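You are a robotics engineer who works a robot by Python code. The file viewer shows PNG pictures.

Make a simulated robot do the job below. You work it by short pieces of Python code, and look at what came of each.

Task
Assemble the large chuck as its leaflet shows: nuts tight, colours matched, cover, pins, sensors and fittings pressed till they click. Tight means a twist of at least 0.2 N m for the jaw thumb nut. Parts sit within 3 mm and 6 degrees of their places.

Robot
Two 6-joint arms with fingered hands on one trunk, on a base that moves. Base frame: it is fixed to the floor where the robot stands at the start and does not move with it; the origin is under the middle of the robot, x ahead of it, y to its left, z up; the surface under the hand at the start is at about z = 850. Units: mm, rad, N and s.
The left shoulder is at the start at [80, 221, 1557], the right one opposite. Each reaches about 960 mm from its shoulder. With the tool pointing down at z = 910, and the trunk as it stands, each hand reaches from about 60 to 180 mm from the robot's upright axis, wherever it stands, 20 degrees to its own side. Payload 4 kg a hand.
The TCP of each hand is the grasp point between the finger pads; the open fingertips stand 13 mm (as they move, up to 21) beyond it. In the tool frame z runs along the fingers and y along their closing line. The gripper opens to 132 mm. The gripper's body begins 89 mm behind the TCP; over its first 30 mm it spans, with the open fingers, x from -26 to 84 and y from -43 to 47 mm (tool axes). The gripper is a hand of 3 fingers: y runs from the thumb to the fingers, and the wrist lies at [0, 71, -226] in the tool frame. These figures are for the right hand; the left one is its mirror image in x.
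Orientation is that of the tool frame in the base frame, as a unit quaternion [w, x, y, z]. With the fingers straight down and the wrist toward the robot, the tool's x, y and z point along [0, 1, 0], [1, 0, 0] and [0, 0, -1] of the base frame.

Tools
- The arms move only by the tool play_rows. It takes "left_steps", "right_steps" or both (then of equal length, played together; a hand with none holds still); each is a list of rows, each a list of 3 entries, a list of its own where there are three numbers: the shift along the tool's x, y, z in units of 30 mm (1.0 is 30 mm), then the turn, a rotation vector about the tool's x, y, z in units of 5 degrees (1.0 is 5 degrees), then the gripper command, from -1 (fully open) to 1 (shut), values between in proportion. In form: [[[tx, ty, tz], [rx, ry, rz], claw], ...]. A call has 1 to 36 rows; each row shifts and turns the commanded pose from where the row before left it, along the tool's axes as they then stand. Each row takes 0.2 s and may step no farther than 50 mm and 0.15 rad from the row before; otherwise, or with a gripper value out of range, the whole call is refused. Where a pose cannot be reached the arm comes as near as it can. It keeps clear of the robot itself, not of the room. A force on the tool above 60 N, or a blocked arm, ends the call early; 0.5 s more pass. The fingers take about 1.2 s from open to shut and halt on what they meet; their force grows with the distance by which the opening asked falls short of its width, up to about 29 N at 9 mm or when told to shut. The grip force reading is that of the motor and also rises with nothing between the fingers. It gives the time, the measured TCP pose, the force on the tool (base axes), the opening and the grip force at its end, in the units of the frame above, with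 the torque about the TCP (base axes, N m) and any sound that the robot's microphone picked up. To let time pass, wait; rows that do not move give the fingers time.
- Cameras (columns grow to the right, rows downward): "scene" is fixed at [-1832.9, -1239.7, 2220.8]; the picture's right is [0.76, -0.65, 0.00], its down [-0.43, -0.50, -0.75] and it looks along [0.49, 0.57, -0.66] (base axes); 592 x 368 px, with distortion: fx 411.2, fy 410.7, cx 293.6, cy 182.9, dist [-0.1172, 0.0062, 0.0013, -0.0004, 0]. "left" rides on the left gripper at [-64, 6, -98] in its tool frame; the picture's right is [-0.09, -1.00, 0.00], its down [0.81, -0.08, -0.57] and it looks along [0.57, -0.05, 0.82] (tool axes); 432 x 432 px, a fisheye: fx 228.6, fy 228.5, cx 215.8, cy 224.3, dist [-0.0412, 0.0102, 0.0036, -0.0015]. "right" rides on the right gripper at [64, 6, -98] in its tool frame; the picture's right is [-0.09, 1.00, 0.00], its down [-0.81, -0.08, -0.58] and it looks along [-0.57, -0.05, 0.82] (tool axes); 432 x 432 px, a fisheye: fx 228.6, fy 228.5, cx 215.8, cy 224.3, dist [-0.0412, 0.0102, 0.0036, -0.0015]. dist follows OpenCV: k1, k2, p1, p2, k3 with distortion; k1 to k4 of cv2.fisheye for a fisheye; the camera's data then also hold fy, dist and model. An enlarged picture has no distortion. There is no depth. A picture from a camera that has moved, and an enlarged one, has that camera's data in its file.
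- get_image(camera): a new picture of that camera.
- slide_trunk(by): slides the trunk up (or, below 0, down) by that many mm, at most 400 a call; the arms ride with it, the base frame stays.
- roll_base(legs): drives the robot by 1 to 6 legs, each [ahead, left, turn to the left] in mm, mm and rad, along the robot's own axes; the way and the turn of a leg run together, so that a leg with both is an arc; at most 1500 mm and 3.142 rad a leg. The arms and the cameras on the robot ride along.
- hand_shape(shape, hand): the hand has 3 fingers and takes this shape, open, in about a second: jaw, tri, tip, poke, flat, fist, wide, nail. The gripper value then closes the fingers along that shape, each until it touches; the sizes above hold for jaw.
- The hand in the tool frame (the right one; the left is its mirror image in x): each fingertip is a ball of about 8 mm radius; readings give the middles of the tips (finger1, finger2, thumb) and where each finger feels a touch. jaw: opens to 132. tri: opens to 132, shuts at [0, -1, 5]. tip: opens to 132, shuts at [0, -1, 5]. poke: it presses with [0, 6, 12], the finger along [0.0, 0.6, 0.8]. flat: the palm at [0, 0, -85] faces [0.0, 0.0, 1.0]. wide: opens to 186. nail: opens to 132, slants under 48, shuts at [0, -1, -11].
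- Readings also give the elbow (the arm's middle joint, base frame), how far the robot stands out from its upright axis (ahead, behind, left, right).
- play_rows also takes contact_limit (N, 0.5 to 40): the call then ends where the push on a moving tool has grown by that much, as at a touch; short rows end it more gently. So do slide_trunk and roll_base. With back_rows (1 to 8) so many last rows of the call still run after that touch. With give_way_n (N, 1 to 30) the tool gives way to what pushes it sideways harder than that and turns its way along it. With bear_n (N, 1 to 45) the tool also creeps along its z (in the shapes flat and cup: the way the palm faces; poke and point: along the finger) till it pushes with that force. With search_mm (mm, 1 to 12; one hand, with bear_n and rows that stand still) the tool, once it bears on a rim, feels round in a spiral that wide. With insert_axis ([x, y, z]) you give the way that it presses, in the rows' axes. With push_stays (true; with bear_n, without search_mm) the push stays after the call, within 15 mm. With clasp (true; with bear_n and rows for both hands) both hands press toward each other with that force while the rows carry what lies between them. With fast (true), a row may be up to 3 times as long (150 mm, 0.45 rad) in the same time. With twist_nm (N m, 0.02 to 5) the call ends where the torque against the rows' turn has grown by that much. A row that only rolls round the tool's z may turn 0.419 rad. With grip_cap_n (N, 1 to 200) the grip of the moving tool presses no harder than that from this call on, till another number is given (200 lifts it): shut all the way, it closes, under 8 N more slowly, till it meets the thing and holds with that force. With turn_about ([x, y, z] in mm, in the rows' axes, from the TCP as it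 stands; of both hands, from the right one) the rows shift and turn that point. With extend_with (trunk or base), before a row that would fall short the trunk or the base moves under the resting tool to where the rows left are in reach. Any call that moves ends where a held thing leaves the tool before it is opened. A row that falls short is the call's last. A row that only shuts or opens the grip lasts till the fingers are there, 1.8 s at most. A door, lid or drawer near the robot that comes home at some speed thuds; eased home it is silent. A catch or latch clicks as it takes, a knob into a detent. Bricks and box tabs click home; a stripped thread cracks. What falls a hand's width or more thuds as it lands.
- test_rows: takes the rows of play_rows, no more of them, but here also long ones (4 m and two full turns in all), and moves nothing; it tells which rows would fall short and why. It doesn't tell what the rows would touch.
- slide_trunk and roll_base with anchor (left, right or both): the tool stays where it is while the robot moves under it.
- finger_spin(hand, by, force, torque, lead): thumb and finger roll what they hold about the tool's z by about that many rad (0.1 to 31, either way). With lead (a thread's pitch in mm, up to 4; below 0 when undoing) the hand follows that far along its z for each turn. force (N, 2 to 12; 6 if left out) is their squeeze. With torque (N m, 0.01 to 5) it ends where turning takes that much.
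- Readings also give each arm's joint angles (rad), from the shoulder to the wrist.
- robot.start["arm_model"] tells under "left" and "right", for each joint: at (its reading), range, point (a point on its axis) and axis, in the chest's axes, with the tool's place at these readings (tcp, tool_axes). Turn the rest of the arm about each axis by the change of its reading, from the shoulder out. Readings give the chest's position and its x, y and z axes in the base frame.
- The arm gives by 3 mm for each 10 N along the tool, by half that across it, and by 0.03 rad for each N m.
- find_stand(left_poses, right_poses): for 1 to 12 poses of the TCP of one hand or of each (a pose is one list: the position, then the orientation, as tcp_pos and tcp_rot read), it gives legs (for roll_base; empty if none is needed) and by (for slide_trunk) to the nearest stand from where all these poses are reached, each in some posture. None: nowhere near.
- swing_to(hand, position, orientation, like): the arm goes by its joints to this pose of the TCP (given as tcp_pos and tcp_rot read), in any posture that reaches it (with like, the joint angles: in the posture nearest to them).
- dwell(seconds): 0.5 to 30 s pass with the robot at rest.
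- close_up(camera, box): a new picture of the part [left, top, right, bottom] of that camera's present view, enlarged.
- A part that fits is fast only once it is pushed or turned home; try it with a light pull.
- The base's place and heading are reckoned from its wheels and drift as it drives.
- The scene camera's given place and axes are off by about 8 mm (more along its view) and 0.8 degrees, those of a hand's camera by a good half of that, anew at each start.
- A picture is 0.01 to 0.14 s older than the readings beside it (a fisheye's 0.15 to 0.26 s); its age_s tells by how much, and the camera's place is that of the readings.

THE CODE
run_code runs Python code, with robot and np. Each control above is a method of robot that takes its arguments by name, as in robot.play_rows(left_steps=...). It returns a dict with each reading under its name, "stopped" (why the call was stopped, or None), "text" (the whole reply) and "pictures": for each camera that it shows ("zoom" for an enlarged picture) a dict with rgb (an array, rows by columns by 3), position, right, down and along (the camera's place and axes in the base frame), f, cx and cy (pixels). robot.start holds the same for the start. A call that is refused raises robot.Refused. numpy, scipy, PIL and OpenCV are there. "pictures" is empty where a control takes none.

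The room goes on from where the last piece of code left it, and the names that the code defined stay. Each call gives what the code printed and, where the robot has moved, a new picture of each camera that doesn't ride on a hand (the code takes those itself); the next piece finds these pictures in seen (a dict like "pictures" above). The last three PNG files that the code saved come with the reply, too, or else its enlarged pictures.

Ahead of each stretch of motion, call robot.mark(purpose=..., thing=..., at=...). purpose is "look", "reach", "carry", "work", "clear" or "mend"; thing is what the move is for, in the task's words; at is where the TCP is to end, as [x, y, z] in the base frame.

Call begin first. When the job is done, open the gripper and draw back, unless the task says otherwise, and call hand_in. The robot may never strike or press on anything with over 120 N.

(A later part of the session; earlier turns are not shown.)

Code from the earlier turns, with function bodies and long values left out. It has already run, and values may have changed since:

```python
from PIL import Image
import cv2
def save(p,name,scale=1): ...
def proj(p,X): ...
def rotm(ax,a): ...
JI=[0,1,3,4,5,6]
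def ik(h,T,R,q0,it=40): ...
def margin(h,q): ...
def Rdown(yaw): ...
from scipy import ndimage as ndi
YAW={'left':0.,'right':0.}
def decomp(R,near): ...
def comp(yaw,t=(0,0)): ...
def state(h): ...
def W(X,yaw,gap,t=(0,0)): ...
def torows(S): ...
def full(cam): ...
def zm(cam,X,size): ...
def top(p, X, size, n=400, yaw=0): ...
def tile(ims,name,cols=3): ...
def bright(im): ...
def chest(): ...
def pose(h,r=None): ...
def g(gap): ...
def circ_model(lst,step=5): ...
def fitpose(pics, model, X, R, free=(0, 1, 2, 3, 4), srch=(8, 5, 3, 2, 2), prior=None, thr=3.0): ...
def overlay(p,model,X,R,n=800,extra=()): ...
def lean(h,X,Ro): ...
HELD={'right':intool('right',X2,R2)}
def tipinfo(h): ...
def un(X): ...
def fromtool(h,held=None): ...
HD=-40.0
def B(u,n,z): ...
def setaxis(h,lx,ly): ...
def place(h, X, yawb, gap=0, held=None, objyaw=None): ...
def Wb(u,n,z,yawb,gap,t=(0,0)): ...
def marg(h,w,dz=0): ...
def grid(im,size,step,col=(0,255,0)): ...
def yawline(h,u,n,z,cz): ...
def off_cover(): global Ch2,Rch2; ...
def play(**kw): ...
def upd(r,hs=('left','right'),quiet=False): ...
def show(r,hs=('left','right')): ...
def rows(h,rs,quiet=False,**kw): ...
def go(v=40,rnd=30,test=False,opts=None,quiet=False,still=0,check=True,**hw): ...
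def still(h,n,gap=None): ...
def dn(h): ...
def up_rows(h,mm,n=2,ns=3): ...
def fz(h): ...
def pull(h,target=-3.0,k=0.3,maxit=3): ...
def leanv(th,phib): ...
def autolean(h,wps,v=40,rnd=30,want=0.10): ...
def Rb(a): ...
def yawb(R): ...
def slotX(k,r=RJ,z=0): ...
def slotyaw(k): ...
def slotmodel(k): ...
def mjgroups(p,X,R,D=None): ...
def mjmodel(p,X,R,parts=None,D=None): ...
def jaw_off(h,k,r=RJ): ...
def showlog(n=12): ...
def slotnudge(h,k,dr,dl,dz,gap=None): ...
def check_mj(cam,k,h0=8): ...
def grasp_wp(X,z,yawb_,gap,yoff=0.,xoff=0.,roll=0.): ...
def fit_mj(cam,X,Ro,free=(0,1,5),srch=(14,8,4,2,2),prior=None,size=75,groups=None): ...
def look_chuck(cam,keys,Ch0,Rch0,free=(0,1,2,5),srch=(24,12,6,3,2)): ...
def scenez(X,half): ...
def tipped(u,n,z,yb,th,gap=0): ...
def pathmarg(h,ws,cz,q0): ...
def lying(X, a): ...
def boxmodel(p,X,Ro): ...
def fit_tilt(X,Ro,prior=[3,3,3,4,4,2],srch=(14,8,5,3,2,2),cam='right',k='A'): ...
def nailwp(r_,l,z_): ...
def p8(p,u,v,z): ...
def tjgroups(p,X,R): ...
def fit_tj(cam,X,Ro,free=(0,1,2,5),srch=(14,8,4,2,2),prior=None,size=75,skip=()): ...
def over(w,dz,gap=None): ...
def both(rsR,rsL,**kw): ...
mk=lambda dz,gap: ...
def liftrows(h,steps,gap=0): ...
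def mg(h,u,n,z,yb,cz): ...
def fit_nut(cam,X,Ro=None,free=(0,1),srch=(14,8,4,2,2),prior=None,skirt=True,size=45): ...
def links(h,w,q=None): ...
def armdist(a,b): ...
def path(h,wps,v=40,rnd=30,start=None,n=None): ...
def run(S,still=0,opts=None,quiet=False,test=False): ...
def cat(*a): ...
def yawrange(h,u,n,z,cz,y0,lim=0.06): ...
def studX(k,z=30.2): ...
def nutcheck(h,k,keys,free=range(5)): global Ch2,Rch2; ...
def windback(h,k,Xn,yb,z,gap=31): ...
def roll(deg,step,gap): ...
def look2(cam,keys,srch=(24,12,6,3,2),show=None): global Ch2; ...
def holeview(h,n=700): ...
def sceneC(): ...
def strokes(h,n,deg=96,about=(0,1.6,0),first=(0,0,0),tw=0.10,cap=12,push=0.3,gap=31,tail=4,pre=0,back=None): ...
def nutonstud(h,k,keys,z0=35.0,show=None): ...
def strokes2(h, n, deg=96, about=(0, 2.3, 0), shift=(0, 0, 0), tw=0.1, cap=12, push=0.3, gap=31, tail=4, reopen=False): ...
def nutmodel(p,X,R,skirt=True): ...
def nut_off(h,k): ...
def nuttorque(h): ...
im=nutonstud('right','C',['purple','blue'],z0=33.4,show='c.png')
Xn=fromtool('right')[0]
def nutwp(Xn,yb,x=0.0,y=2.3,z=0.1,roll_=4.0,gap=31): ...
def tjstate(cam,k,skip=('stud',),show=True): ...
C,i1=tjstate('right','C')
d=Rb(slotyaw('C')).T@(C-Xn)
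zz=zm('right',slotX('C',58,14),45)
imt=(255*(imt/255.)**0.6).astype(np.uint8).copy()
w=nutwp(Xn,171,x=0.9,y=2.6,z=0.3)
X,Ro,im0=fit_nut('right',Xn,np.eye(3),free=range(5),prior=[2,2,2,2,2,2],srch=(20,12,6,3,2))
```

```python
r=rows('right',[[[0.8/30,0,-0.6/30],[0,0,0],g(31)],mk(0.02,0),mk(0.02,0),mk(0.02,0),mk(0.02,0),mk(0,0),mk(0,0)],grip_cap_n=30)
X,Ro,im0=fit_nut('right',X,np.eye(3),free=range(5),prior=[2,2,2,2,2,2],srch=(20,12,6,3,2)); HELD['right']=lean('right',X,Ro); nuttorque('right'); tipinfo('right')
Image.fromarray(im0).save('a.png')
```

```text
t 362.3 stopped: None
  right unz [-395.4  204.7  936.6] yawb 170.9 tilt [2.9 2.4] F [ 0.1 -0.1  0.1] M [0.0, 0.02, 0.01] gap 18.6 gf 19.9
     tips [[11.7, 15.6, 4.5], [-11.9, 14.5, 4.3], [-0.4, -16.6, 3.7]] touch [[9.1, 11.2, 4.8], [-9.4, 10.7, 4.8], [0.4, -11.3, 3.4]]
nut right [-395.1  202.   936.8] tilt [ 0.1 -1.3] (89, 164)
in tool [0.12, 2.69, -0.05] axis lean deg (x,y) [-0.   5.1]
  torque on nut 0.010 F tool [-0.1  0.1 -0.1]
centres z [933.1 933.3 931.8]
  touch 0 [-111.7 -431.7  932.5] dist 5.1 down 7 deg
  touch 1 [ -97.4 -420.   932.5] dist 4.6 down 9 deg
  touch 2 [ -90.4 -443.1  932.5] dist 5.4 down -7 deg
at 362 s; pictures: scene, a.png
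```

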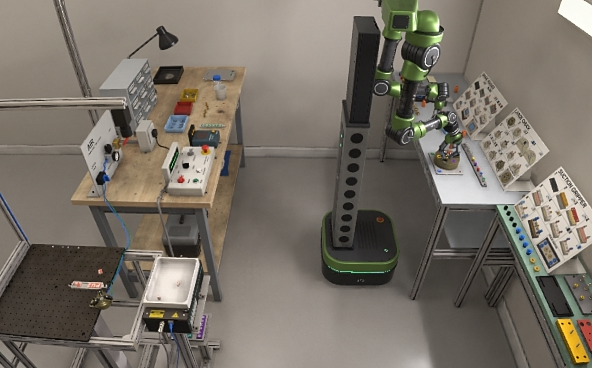

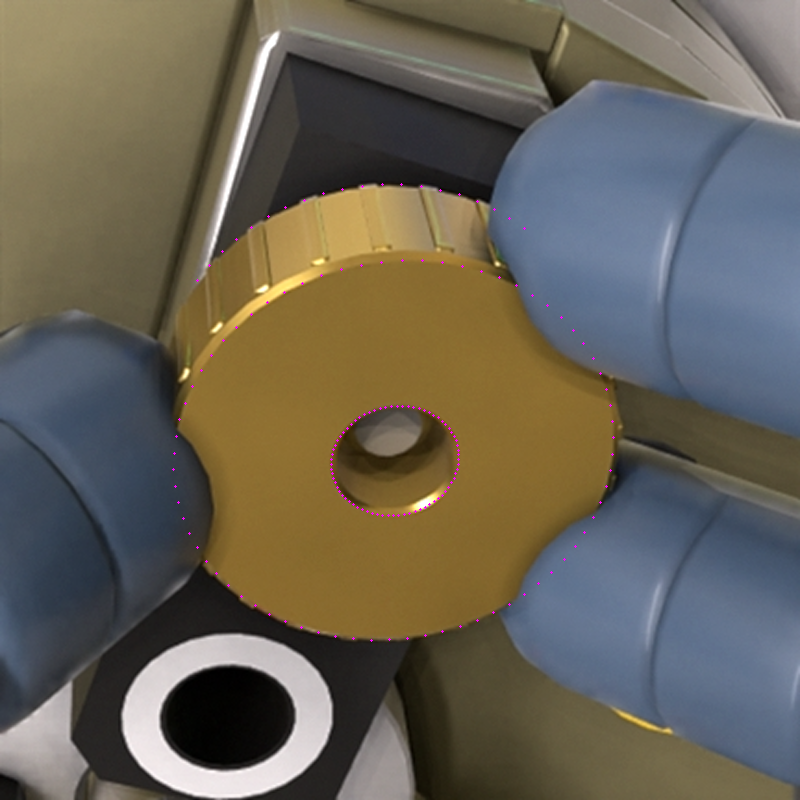

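```python
def ridges(h):
    X,Ro=fromtool(h); zz=zm(h,X-[0,0,3],45); c=zz['position']-X; al=np.arctan2(c[1],c[0])
    a=al+np.radians(np.arange(-50,30,0.25)); e=np.stack([np.cos(a),np.sin(a),0*a],1); pr=[]
    for dz in (-2.5,-4,-5.5,-7):
        uv=proj(zz,X+(e*13.1+[0,0,dz])@Ro.T).astype(np.float32); pr.append(cv2.remap(zz['rgb'].astype(np.float32).mean(2),uv[None,:,0],uv[None,:,1],cv2.INTER_LINEAR)[0])
    p=np.mean(pr,0); d=np.abs(ndi.gaussian_filter1d(p,1.5,order=1)); d=d/ndi.gaussian_filter1d(d,40)
    z=(d*np.exp(1j*24*a)).sum(); ph=np.degrees(np.angle(z))/24; print('  ridge phase %.1f (of 15), strength %.2f'%(ph%15,abs(z)/d.sum())); return ph%15
def tighten(h,deg,tw=0.34,step=5):
    y0=state(h)[3]; a=HELD[h][0]
    r=rows(h,roll(deg,step,0)+still(h,3,0),twist_nm=tw,turn_about=[float(a[0]),float(a[1]),0]); print('turned %.1f'%(y0-state(h)[3]),r.get('heard'))
    T,R=pose(h); best=None; zz=zm(h,T+R@a-[0,0,3],50)
    for dx in (0,-2,-4,2):
        X=T+R@(a+[dx,0,0]); m=nutmodel(zz,X,np.eye(3)); X,Ro,n_=fitpose(zz,m,X,np.eye(3),free=(0,1),srch=(14,8,4,2))
        if best is None or n_[0]>best[0]: best=(n_[0],X)
    X,Ro,im=fit_nut(h,best[1],np.eye(3),free=range(5),prior=[2,2,2,2,2,2],srch=(6,4,2,2)); HELD[h]=lean(h,X,Ro); t=nuttorque(h); ridges(h); return im
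ridges('right'); im=tighten('right',15); tile([im0,im],'a.png',2)
```

```text
ridge phase 10.0 (of 15), strength 0.27
t 364.4 stopped: None
  right unz [-395.1  202.9  936.2] yawb 156.0 tilt [2.9 2.3] F [0.1 2.9 0.1] M [-0.02, 0.0, 0.21] gap 18.6 gf 29.2
     tips [[11.7, 15.6, 4.5], [-12.3, 13.5, 4.7], [-0.3, -15.6, 2.0]] touch [[9.0, 11.6, 4.7], [-7.9, 11.1, 3.9], [1.1, -10.1, 3.1]]
turned 14.9 None
nut right [-394.7  199.9  936.6] tilt [-0.4 -1.6] (94, 164)
in tool [0.83, 2.9, -0.14] axis lean deg (x,y) [1.9 4.9]
  torque on nut 0.211 F tool [-1.2 -2.6 -0.2]
  ridge phase 4.7 (of 15), strength 0.24
at 364 s; pictures: scene, a.png
```

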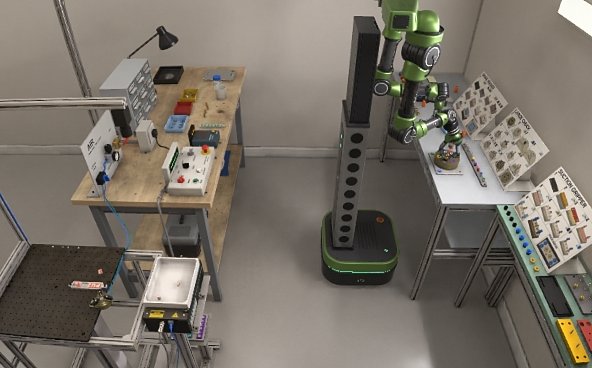

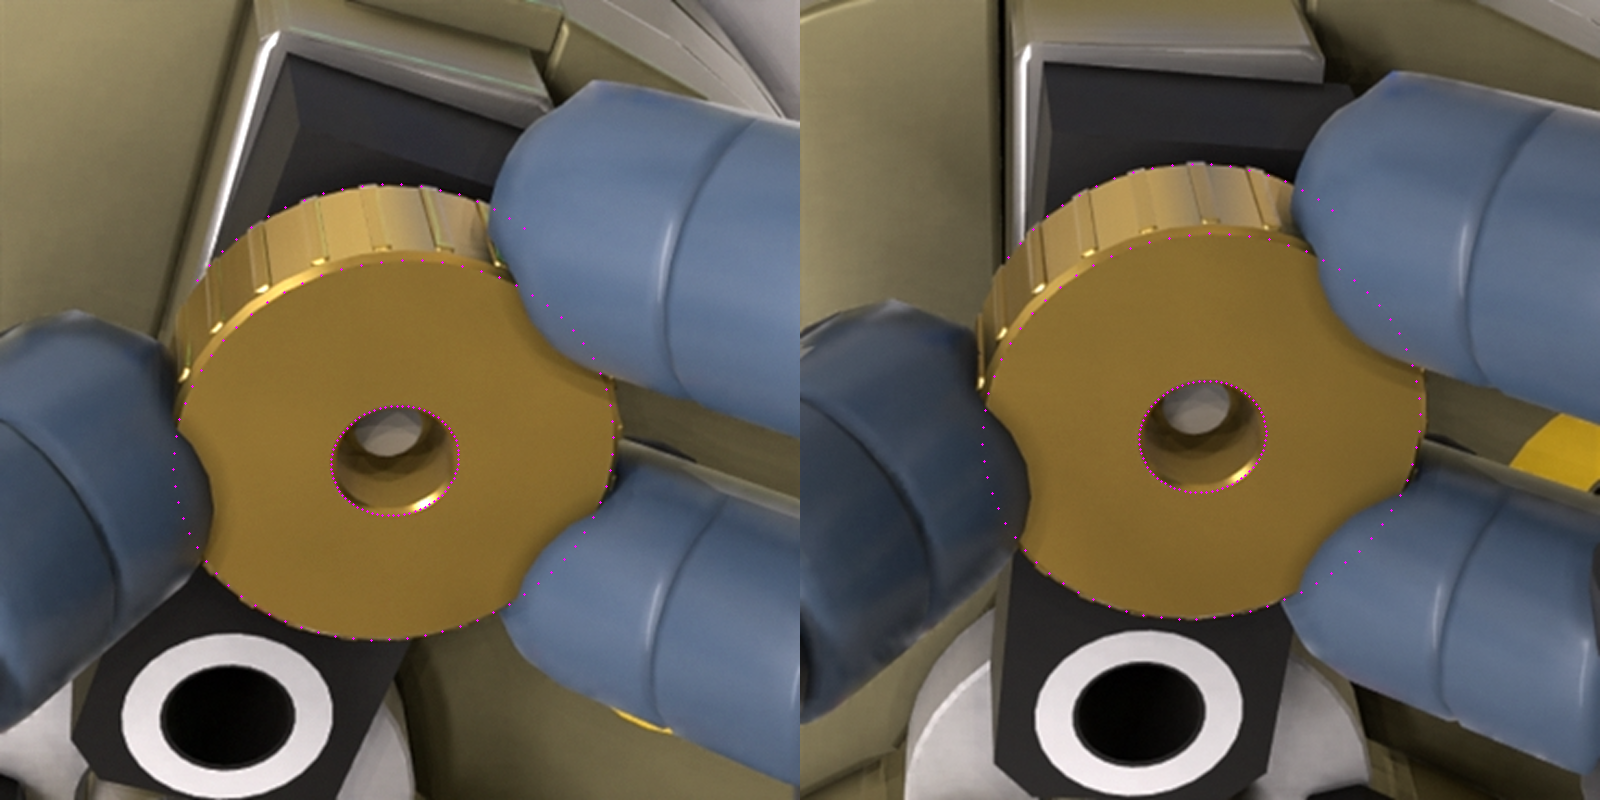

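```python
im=tighten('right',10,tw=0.15); Image.fromarray(im).save('a.png')
```

```text
t 365.5 stopped: None
  right unz [-396.3  203.6  937.4] yawb 146.4 tilt [2.8 2.7] F [0.7 2.8 0.3] M [0.04, 0.0, 0.28] gap 18.6 gf 29.2
     tips [[11.7, 15.6, 4.5], [-12.3, 13.5, 4.7], [-0.3, -15.6, 2.0]] touch [[8.7, 13.3, 4.8], [-8.2, 11.6, 4.0], [1.8, -10.3, 3.3]]
turned 9.6 None
nut right [-395.3  200.7  937.6] tilt [-0.6 -1.6] (95, 164)
in tool [0.77, 2.94, 0.03] axis lean deg (x,y) [3.1 4.5]
  torque on nut 0.285 F tool [-2.1 -1.9 -0.5]
  ridge phase 11.3 (of 15), strength 0.27
at 366 s; pictures: scene, a.png
```

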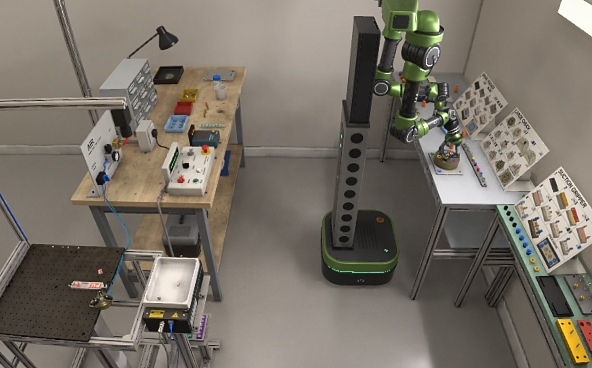

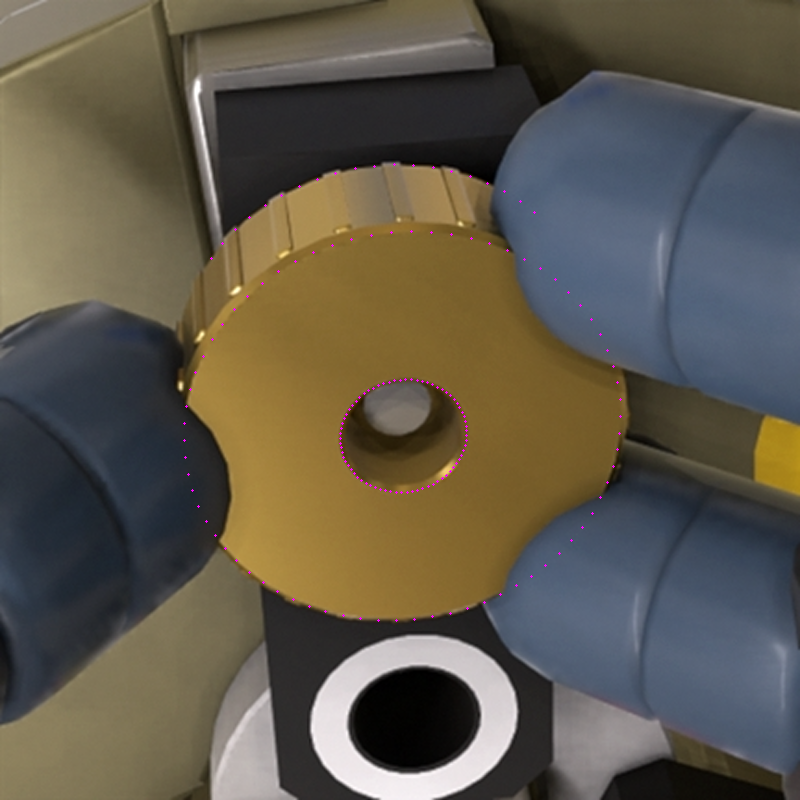

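```python
robot.mark(purpose='clear',thing='thumb nut',at=(state('right')[:3]+[0,0,3]).tolist())
r=rows('right',[mk(0,24),mk(-1,31),mk(-2,33)]+still('right',2,33))
im=nutonstud('right','C',['blue','yellow','green'],z0=33.4,show='c.png'); ridges('right'); Image.fromarray(im).save('a.png')
def profile(h,u,n,z,cz,ys):
    c,Rc=chest(); c=c+[0,0,cz-c[2]]; m,q=marg(h,Wb(u,n,z,ys[0],0),cz-chest()[0][2]); out=[]
    if q is None: return None
    for y in ys:
        w=Wb(u,n,z,y,0); q2,e=ik(h,Rc.T@(w[:3]-c),Rc.T@comp(w[3],w[4:6]),q); out.append(np.r_[y,q2[JI],e,margin(h,q2),np.abs(q2-q).max()]); q=q2
    return np.array(out)
uA=un(studX('A'))
for dn_ in (20,40,50,60,70,80,90):
    P=profile('left',uA[0],uA[1]+dn_,937.5,1585,np.arange(-190,141,10)); print(dn_,'margin',P[:,-2].round(2).tolist(),'max step',P[:,-1].max().round(2),'err',P[:,-3].max().round(3))
```

```text
t 367.3 stopped: None
  right unz [-397.5  202.9  939.6] yawb 146.0 tilt [2.9 2.7] F [ 0.4 -0.4  0.4] M [0.03, 0.0, 0.03] gap 31.3 gf 0.0
chuck [-352.6  227.2  904.1] (27, 405)
nut right [-396.1  201.7  936.2] tilt [-0.7 -0.2] (120, 164)
in tool [-0.62, 1.62, 3.57] axis lean deg (x,y) [2.5 3.3]
nut bottom off stud top (u,n,z) [  0.1  -0.  -12.7] top above face 32.0 tilt [-0.7 -0.2]
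TCP above face 35.5 stud axis in tool [-0.7  1.6  3.6]
  ridge phase 12.9 (of 15), strength 0.36
20 margin [0.39, 0.62, 0.83, 0.83, 0.72, 0.62, 0.51, 0.41, 0.32, 0.24, 0.16, 0.1, 0.05, 0.0, -0.02, -0.04, -0.05, -0.04, -0.02, 0.01, 0.05, 0.1, 0.16, 0.24, 0.32, 0.41, 0.51, 0.62, 0.73, 0.83, 0.82, 0.62, 0.39, 0.13] max step 0.26 err 0.0
40 margin [0.37, 0.6, 0.81, 0.86, 0.75, 0.65, 0.54, 0.45, 0.35, 0.27, 0.2, 0.14, 0.09, 0.05, 0.03, 0.01, 0.01, 0.01, 0.02, 0.05, 0.08, 0.13, 0.19, 0.26, 0.34, 0.43, 0.52, 0.62, 0.73, 0.83, 0.85, 0.65, 0.42, 0.16] max step 0.25 err 0.0
50 margin [0.35, 0.59, 0.8, 0.87, 0.77, 0.66, 0.56, 0.46, 0.37, 0.29, 0.22, 0.16, 0.12, 0.08, 0.06, 0.05, 0.04, 0.05, 0.06, 0.08, 0.11, 0.15, 0.2, 0.27, 0.35, 0.43, 0.53, 0.63, 0.73, 0.84, 0.86, 0.66, 0.43, 0.18] max step 0.25 err 0.0
60 margin [0.34, 0.58, 0.79, 0.88, 0.78, 0.68, 0.58, 0.48, 0.39, 0.31, 0.25, 0.19, 0.15, 0.12, 0.1, 0.09, 0.09, 0.09, 0.1, 0.11, 0.13, 0.17, 0.22, 0.28, 0.36, 0.44, 0.53, 0.63, 0.74, 0.84, 0.87, 0.67, 0.45, 0.19] max step 0.25 err 0.0
70 margin [0.33, 0.57, 0.78, 0.9, 0.8, 0.69, 0.59, 0.5, 0.41, 0.34, 0.27, 0.22, 0.19, 0.16, 0.16, 0.16, 0.17, 0.17, 0.16, 0.16, 0.17, 0.2, 0.24, 0.3, 0.37, 0.45, 0.54, 0.64, 0.74, 0.84, 0.89, 0.69, 0.46, 0.21] max step 0.25 err 0.0
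80 margin [0.32, 0.56, 0.78, 0.91, 0.81, 0.71, 0.61, 0.52, 0.43, 0.36, 0.3, 0.26, 0.23, 0.23, 0.15, 0.06, 0.08, 0.19, -0.05, 0.09, -0.07, -0.18, -0.28, -0.37, -0.45, -0.53, -0.6, -0.67, -0.73, -0.78, -0.83, -0.86, -0.89, -0.91] max step 0.35 err 0.052
90 margin [0.31, 0.55, 0.77, 0.93, 0.83, 0.73, 0.63, 0.54, 0.46, 0.39, 0.33, 0.3, 0.31, 0.28, 0.23, 0.07, 0.12, 0.05, 0.07, 0.12, 0.07, -0.03, -0.17, -0.28, -0.38, -0.47, -0.55, -0.62, -0.68, -0.74, -0.79, -0.82, -0.85, -0.87] max step 0.45 err 0.062
at 367 s; pictures: scene, c.png, a.png
```

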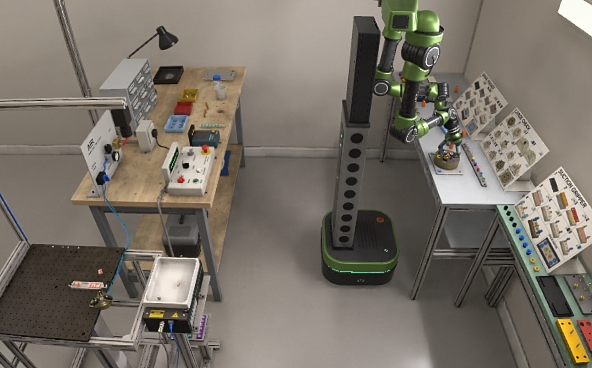

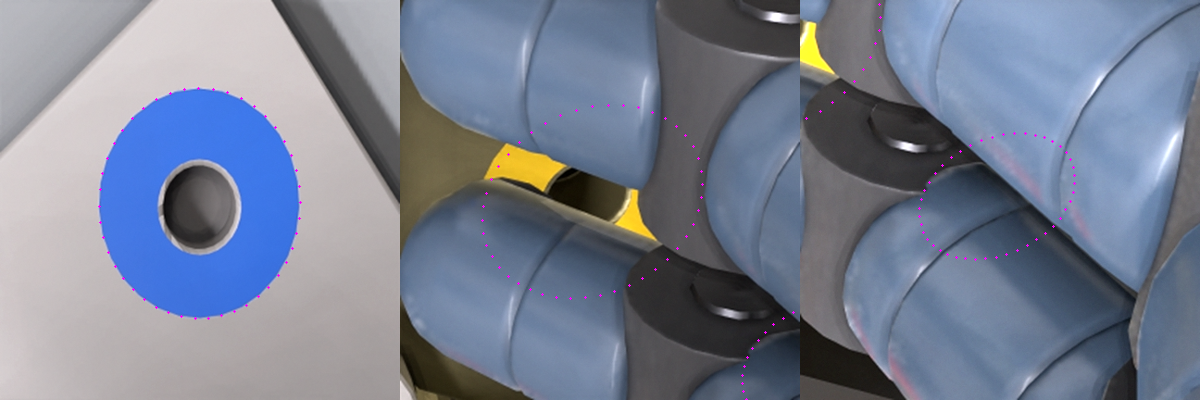

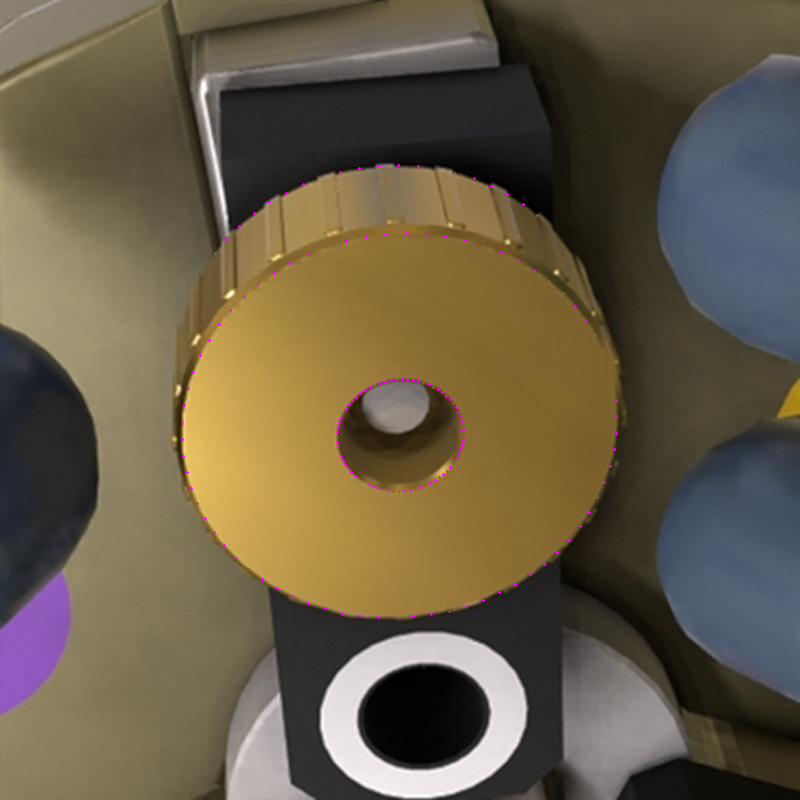

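```python
NH=13.3; Ch2=B(-352.6,226.3,901.6)
T,R=pose('left'); X,Ro,im=fit_nut('left',T+R@np.array([0.5,2.2,0.3]),fromtool('left')[1],free=range(5),prior=[3,3,3,2,2,2]); HELD['left']=lean('left',X,Ro); Image.fromarray(im).save('a.png')
sr=state('right'); wr=Wb(-600,235,1000,132,34)
w=place('left',studX('A',48.0),-92,0); print(un(w[:3]),w)
w1=w.copy(); w1[:3]=B(-290,265,968); w1[3]-=8
SR=path('right',[over(sr,45),wr],40,30); SL=path('left',[w1,over(w,12),w],28,20)
run(dict(left=SL,right=SR),still=3,test=True)
print(profile('left',uA[0],uA[1],936,chest()[0][2],np.arange(-204,-79,6))[:,[0,-2]].round(2).tolist())
```

```text
nut left [-70.7 214.  960.3] tilt [-1.4  0.1] (117, 164)
in tool [-1.58, 1.4, 0.58] axis lean deg (x,y) [0.3 1. ]
[-351.8  277.5  950.2] [ -13.5 -447.8  950.2 -132.    -1.     0.5    0. ]
15 every row is in reach
left fingertips at the last pose, as now bent (base frame): [[-31.0, -453.0, 946.0], [-13.0, -469.0, 946.0], [1.0, -436.0, 946.0]]
right fingertips at the last pose, as now bent (base frame): [[-219.0, -586.0, 994.0], [-195.0, -585.0, 993.0], [-205.0, -636.0, 995.0]]
arm distance [225, 211, 204, 209, 215, 221, 227, 233, 223, 200, 180, 162, 162, 162, 162, 162]
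left [0.6, 0.56, 0.49, 0.42, 0.36, 0.31, 0.25, 0.21, 0.17, 0.14, 0.1, 0.08, 0.1, 0.1, 0.1, 0.1]
right [0.6, 0.56, 0.51, 0.54, 0.58, 0.62, 0.61, 0.61, 0.61, 0.61, 0.61, 0.61, 0.61, 0.61, 0.61, 0.61]
[[-204.0, 0.06], [-198.0, 0.22], [-192.0, 0.37], [-186.0, 0.52], [-180.0, 0.65], [-174.0, 0.77], [-168.0, 0.88], [-162.0, 0.82], [-156.0, 0.75], [-150.0, 0.69], [-144.0, 0.62], [-138.0, 0.56], [-132.0, 0.5], [-126.0, 0.43], [-120.0, 0.37], [-114.0, 0.32], [-108.0, 0.26], [-102.0, 0.21], [-96.0, 0.16], [-90.0, 0.12], [-84.0, 0.08]]
at 367 s; pictures: scene, a.png
```

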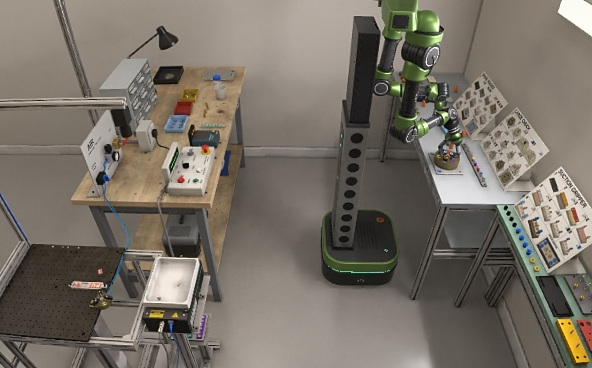

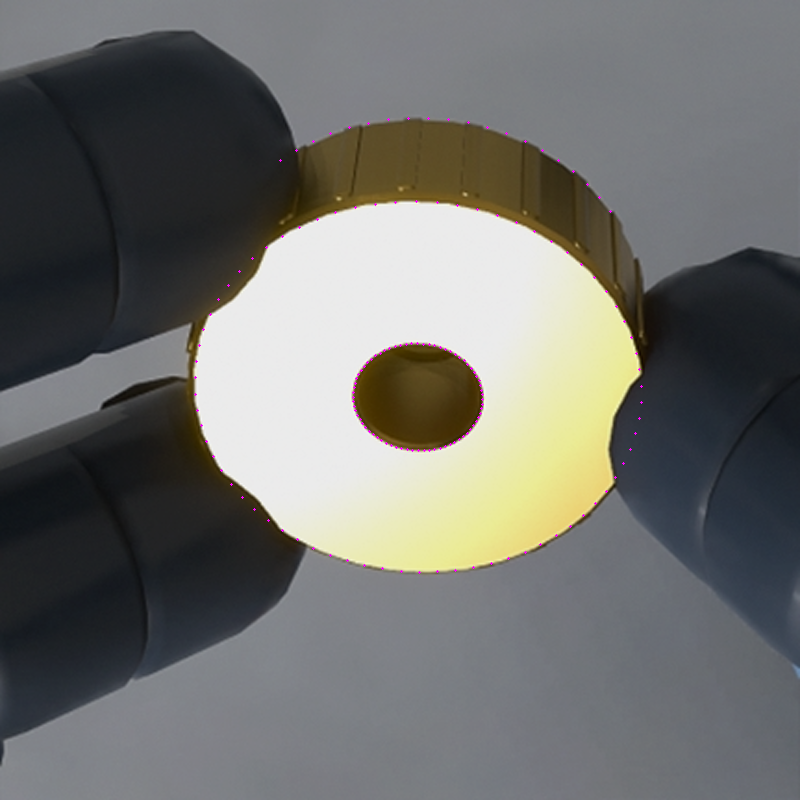

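```python
wr=Wb(-630,235,1000,130,34); SR=path('right',[over(sr,45),wr],40,30)
robot.mark(purpose='carry',thing='thumb nut',at=w[:3].tolist())
r=run(dict(left=SL,right=SR),still=3)
X,Ro,im=fit_nut('left',*fromtool('left'),free=range(5),prior=[2,2,1,1,1,2]); HELD['left']=lean('left',X,Ro)
look2('left',['red','yellow','purple'],show='c.png'); nut_off('left','A')
p=full('left'); tile([im,cv2.resize(bright(p['rgb']),(800,800))],'a.png',2)
zl=scenez(slotX('A',40,30),11); save(zl,'b.png',2)
```

```text
t 371.1 stopped: None
  left unz [-352.   279.7  949.2] yawb -91.9 tilt [-1.1  0.5] F [-0.1 -0.1 -0.9] M [-0.01, 0.03, 0.04] gap 18.1 gf 7.8
     tips [[-11.2, 16.6, 4.8], [12.5, 13.9, 4.2], [-0.2, -18.3, 4.5]] touch [[-7.7, 11.8, 5.0], [6.8, 11.0, 4.7], [-0.8, -12.0, 4.4]]
  right unz [-632.2  233.9  998.2] yawb 130.1 tilt [ 0.2 -0.2] F [-0.   0.   0.3] M [0.03, -0.01, 0.01] gap 32.0 gf 0.0
     miss left [-0.2  2.2 -1. ] [ 0.1 -0.1  0. ]
     miss right [-2.2 -1.1 -1.8] [ 0.1  0.2 -0.2]
nut left [-353.5  277.8  948.6] tilt [-0.2 -0.4] (124, 165)
in tool [-1.84, 1.52, 0.56] axis lean deg (x,y) [-0.   1.4]
chuck [-353.6  226.3  900.4] (98, 405)
nut bottom off stud top (u,n,z) [0.7 2.1 4.7] top above face 48.2 tilt [-0.2 -0.4]
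at 371 s; pictures: scene, c.png, a.png, b.png
```

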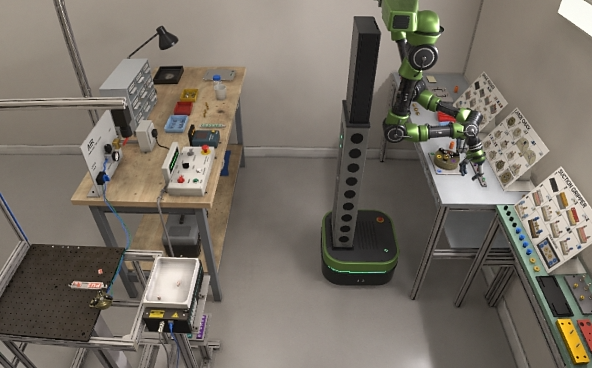

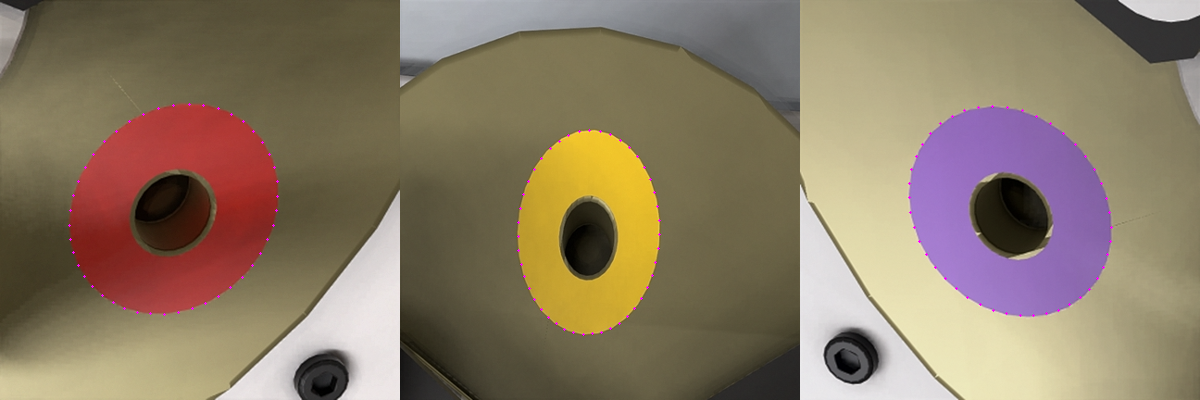

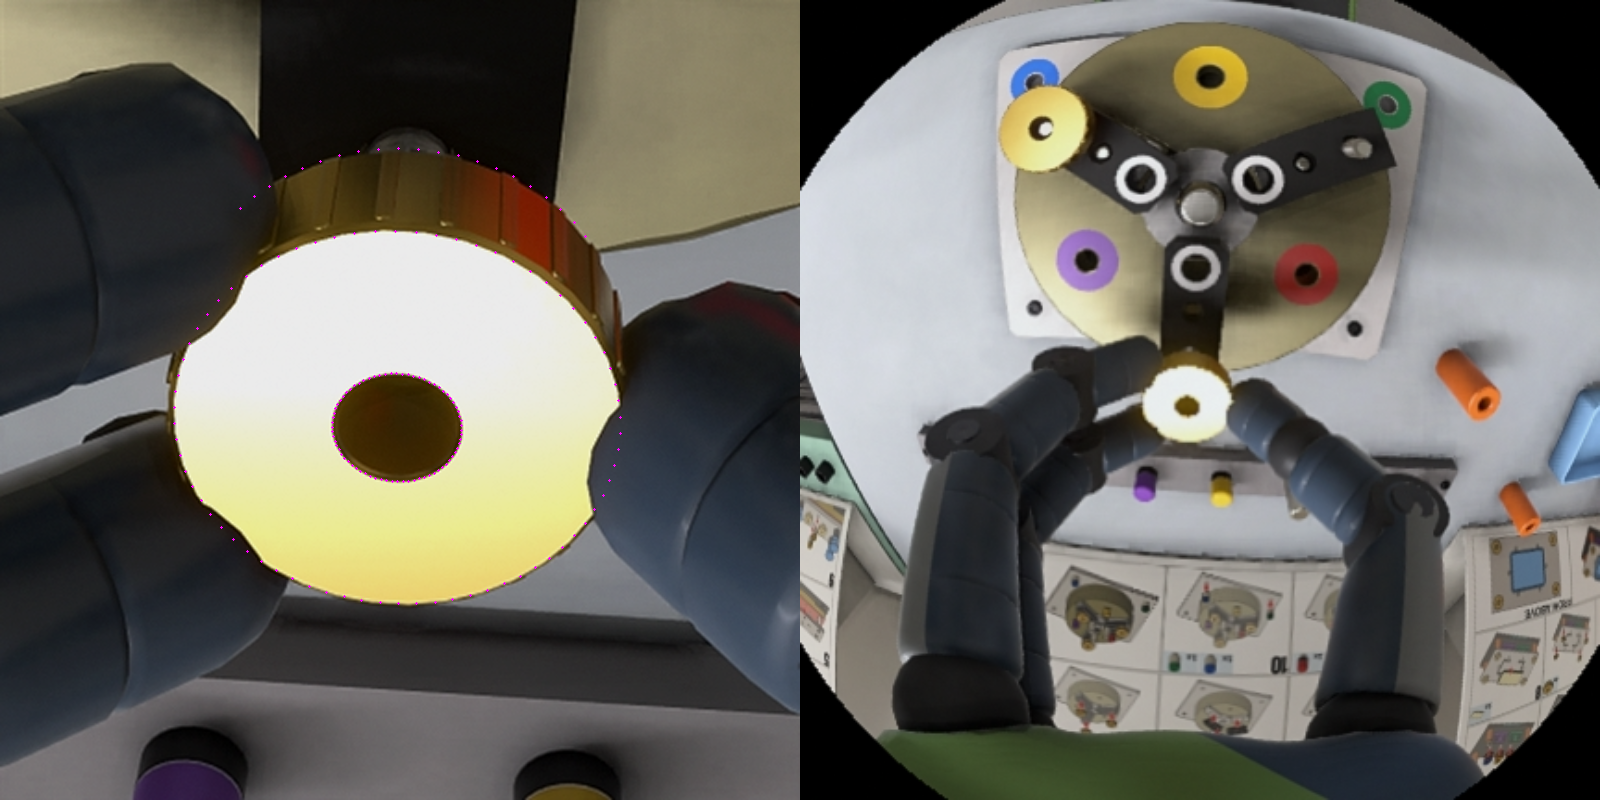

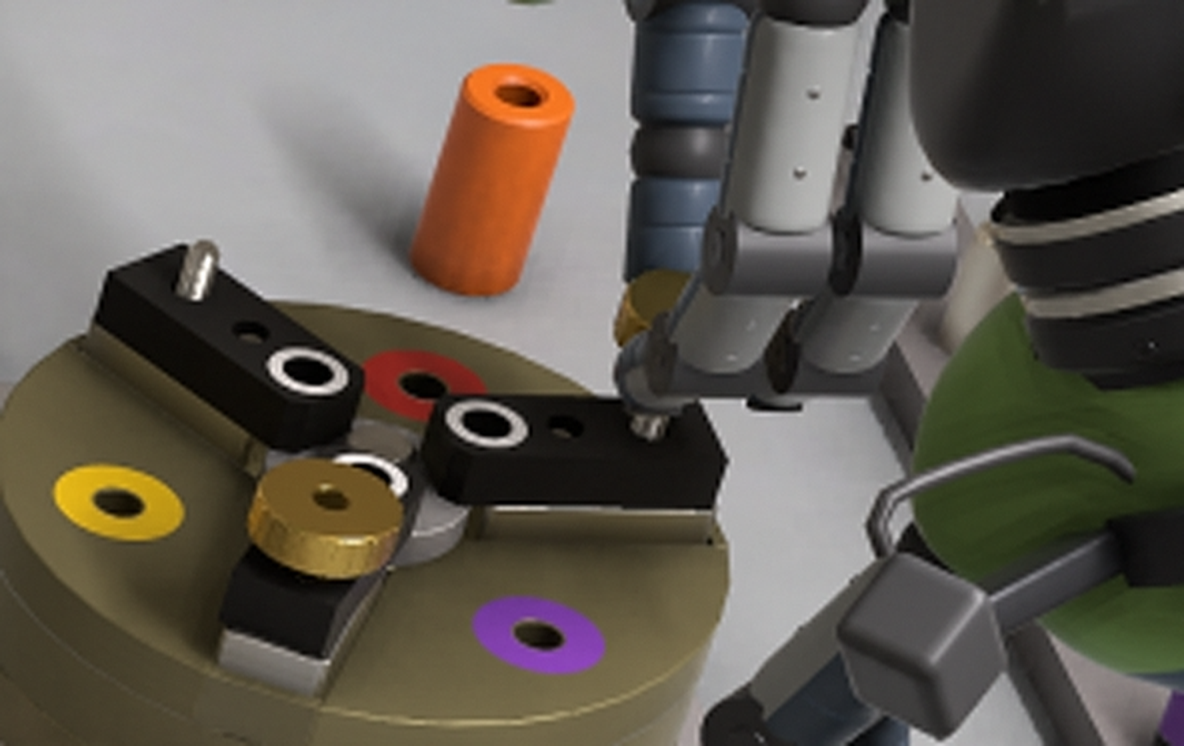

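```python
setaxis('left',0.1,1.2)
wa=place('left',studX('A',45.3),-92,0); wb=place('left',studX('A',36.6),-92,0)
robot.mark(purpose='carry',thing='thumb nut',at=wb[:3].tolist())
r=go(left=[wa,wb],v=1.8,rnd=0.5,still=2,opts=dict(contact_limit=3))
X,Ro,im=fit_nut('left',*fromtool('left'),free=range(5),prior=[2,2,1,1,1,2]); HELD['left']=lean('left',X,Ro)
look2('left',['red','yellow','purple']); nut_off('left','A'); Image.fromarray(im).save('a.png')
```

```text
t 373.8 stopped: stopped in row 10 (left hand): the force on the tool changed by as much as was asked; the commanded pose now lies on the row's line, as far along as the tool got
  left unz [-352.6  276.9  940.4] yawb -91.9 tilt [-1.1  0.6] F [-0.2  0.1  2.6] M [0.0, 0.03, 0.01] gap 18.5 gf 8.1
     tips [[-11.2, 16.6, 4.8], [12.5, 13.9, 4.2], [-0.2, -18.3, 4.5]] touch [[-8.2, 12.1, 5.1], [7.0, 10.5, 4.8], [-0.7, -12.4, 3.3]]
     miss left [ 0.1 -0.9  2.9] [ 0.1 -0.2 -0.2]
nut left [-354.   274.9  940.1] tilt [0.3 0. ] (117, 164)
in tool [-1.9, 1.49, 0.31] axis lean deg (x,y) [0.3 0.9]
chuck [-353.7  224.7  902. ] (105, 405)
nut bottom off stud top (u,n,z) [ 0.2  0.7 -5.4] top above face 38.1 tilt [0.3 0. ]
at 374 s; pictures: scene, a.png
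```

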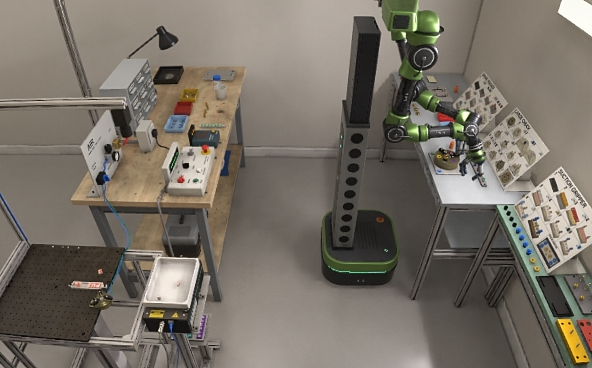

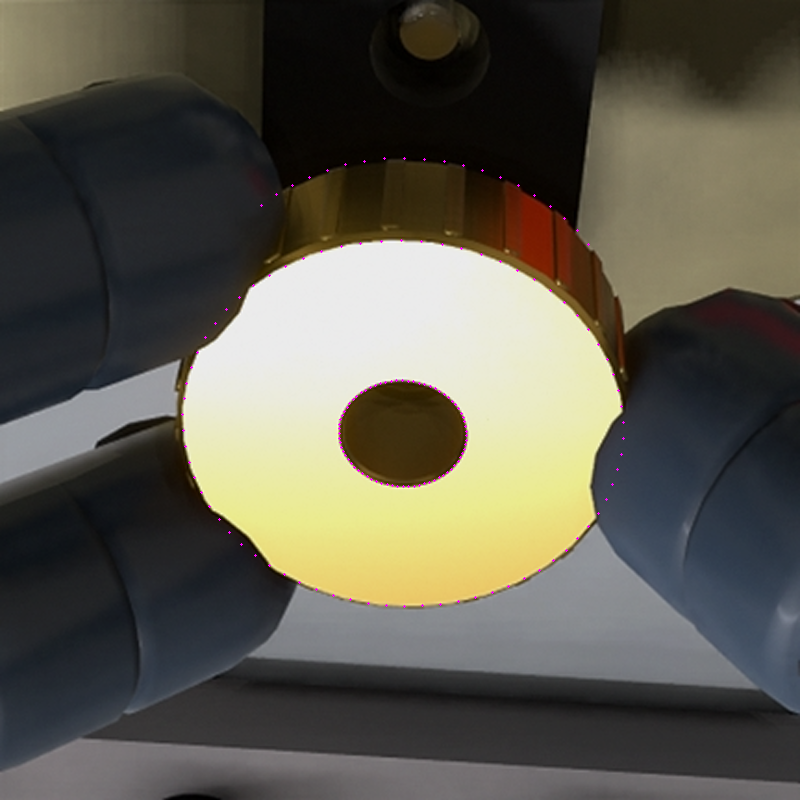

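```python
robot.mark(purpose='work',thing='thumb nut',at=state('left')[:3].tolist())
r=rows('left',roll(106,15.2,0)+[mk(0,0)]*2,turn_about=[-1.6,1.5,0],twist_nm=0.12); YAW['left']=-198+HD; YAW['left']=state('left')[3]; print(r.get('heard'))
r=rows('left',[mk(-0.05,31),mk(-0.05,31)]+still('left',2,31),quiet=True)
save(full('left'),'b.png',2)
im=nutonstud('left','A',['red','yellow','purple'],z0=37.7,show='c.png'); Image.fromarray(im).save('a.png')
```

```text
t 375.7 stopped: None
  left unz [-355.   277.1  939.2] yawb -197.7 tilt [-0.9  0.3] F [-0.1 -1.5 -0. ] M [0.03, 0.01, 0.03] gap 18.1 gf 7.2
     tips [[-11.2, 16.6, 4.8], [12.5, 13.9, 4.2], [-0.2, -18.3, 4.5]] touch [[-8.5, 11.8, 4.5], [6.8, 12.0, 5.2], [-1.0, -11.8, 3.9]]
None
chuck [-353.   225.1  902.1] (74, 405)
nut left [-353.5  275.7  939.8] tilt [0.1 0.1] (117, 164)
in tool [-2.64, 2.13, -0.04] axis lean deg (x,y) [ 0.6 -0.7]
nut bottom off stud top (u,n,z) [-0.   1.1 -5.8] top above face 37.7 tilt [0.1 0.1]
TCP above face 37.7 stud axis in tool [-2.3  3.1 -0. ]
at 378 s; pictures: scene, b.png, c.png, a.png
```

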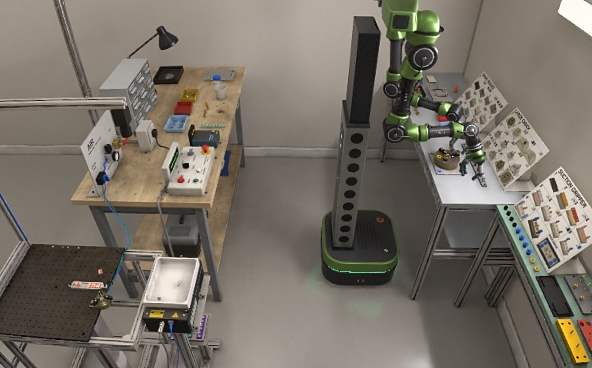

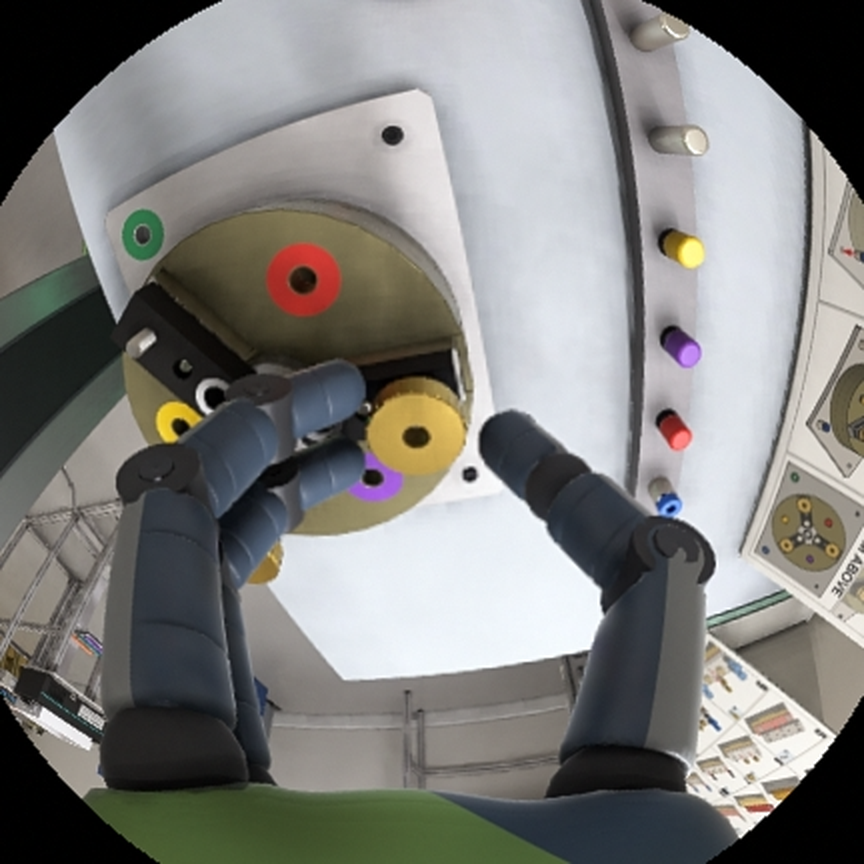

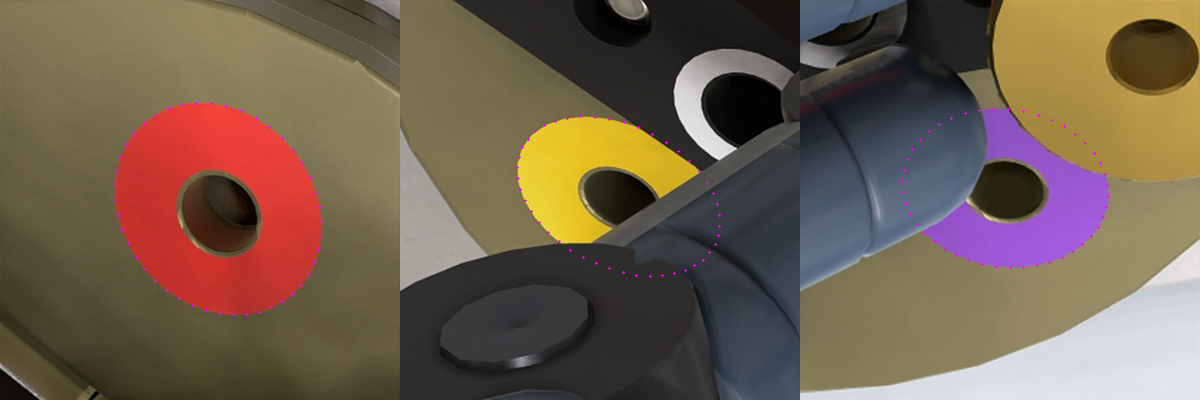

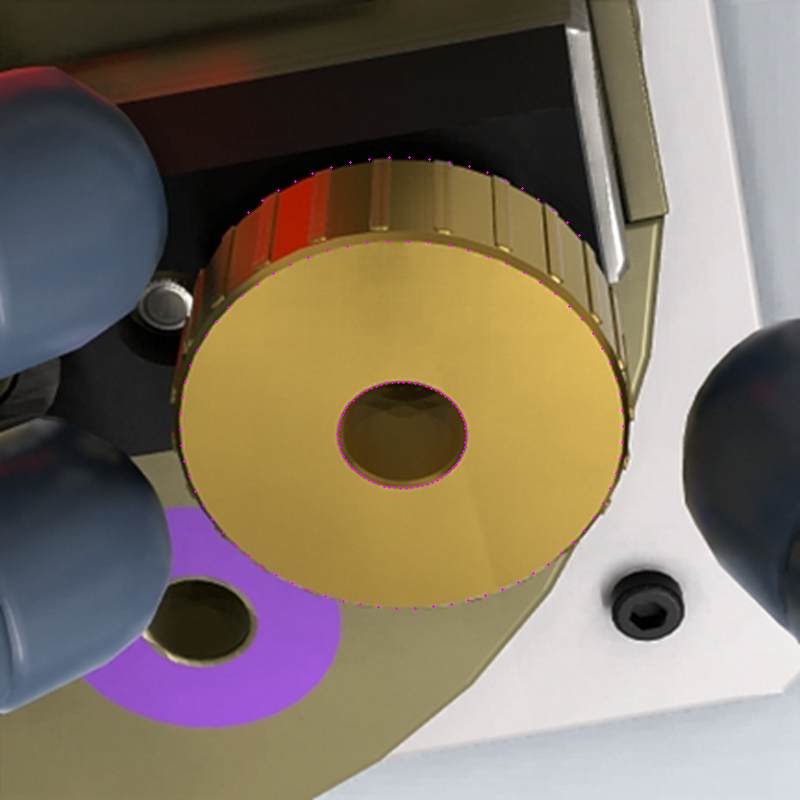

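```python
Xn=fromtool('left')[0]; s=state('left'); zt=Xn[2]-Ch2[2]
w=nutwp(Xn,s[3]-HD,x=-0.2,y=2.3,z=35.4-zt,roll_=0)
rs=torows(np.array([s,w])); r=rows('left',rs,quiet=True)
r=rows('left',roll(-108,21.7,31)+still('left',3,31),turn_about=[-0.2,2.3,0]); YAW['left']=-90+HD; YAW['left']=state('left')[3]
im=nutonstud('left','A',['red','yellow','purple'],z0=37.7); Image.fromarray(im).save('a.png')
pS=HELD['left'][0].copy(); p0=np.array([-0.2,2.3])
Q=rotm([0,0,1],np.radians(108))[:2,:2]; piv=np.linalg.solve(np.eye(2)-Q,pS[:2]-Q@p0); print('p start',pS,'effective pivot',piv,'offset e',piv-p0)
```

```text
t 379.8 stopped: None
  left unz [-350.4  276.8  936.6] yawb -89.8 tilt [-0.5  0.1] F [ 0.  -0.4 -0.5] M [-0.02, 0.0, -0.02] gap 30.8 gf 0.0
chuck [-353.7  225.5  901.3] (92, 405)
nut left [-354.1  275.9  939.2] tilt [0.1 0.1] (140, 164)
in tool [-0.85, 3.78, -2.57] axis lean deg (x,y) [0.4 0.4]
nut bottom off stud top (u,n,z) [ 0.1  0.8 -5.6] top above face 37.9 tilt [0.1 0.1]
TCP above face 35.3 stud axis in tool [-1.7  3.9 -2.6]
p start [-0.9  3.8 -2.6] effective pivot [-1.1  2.8] offset e [-0.9  0.5]
at 380 s; pictures: scene, a.png
```

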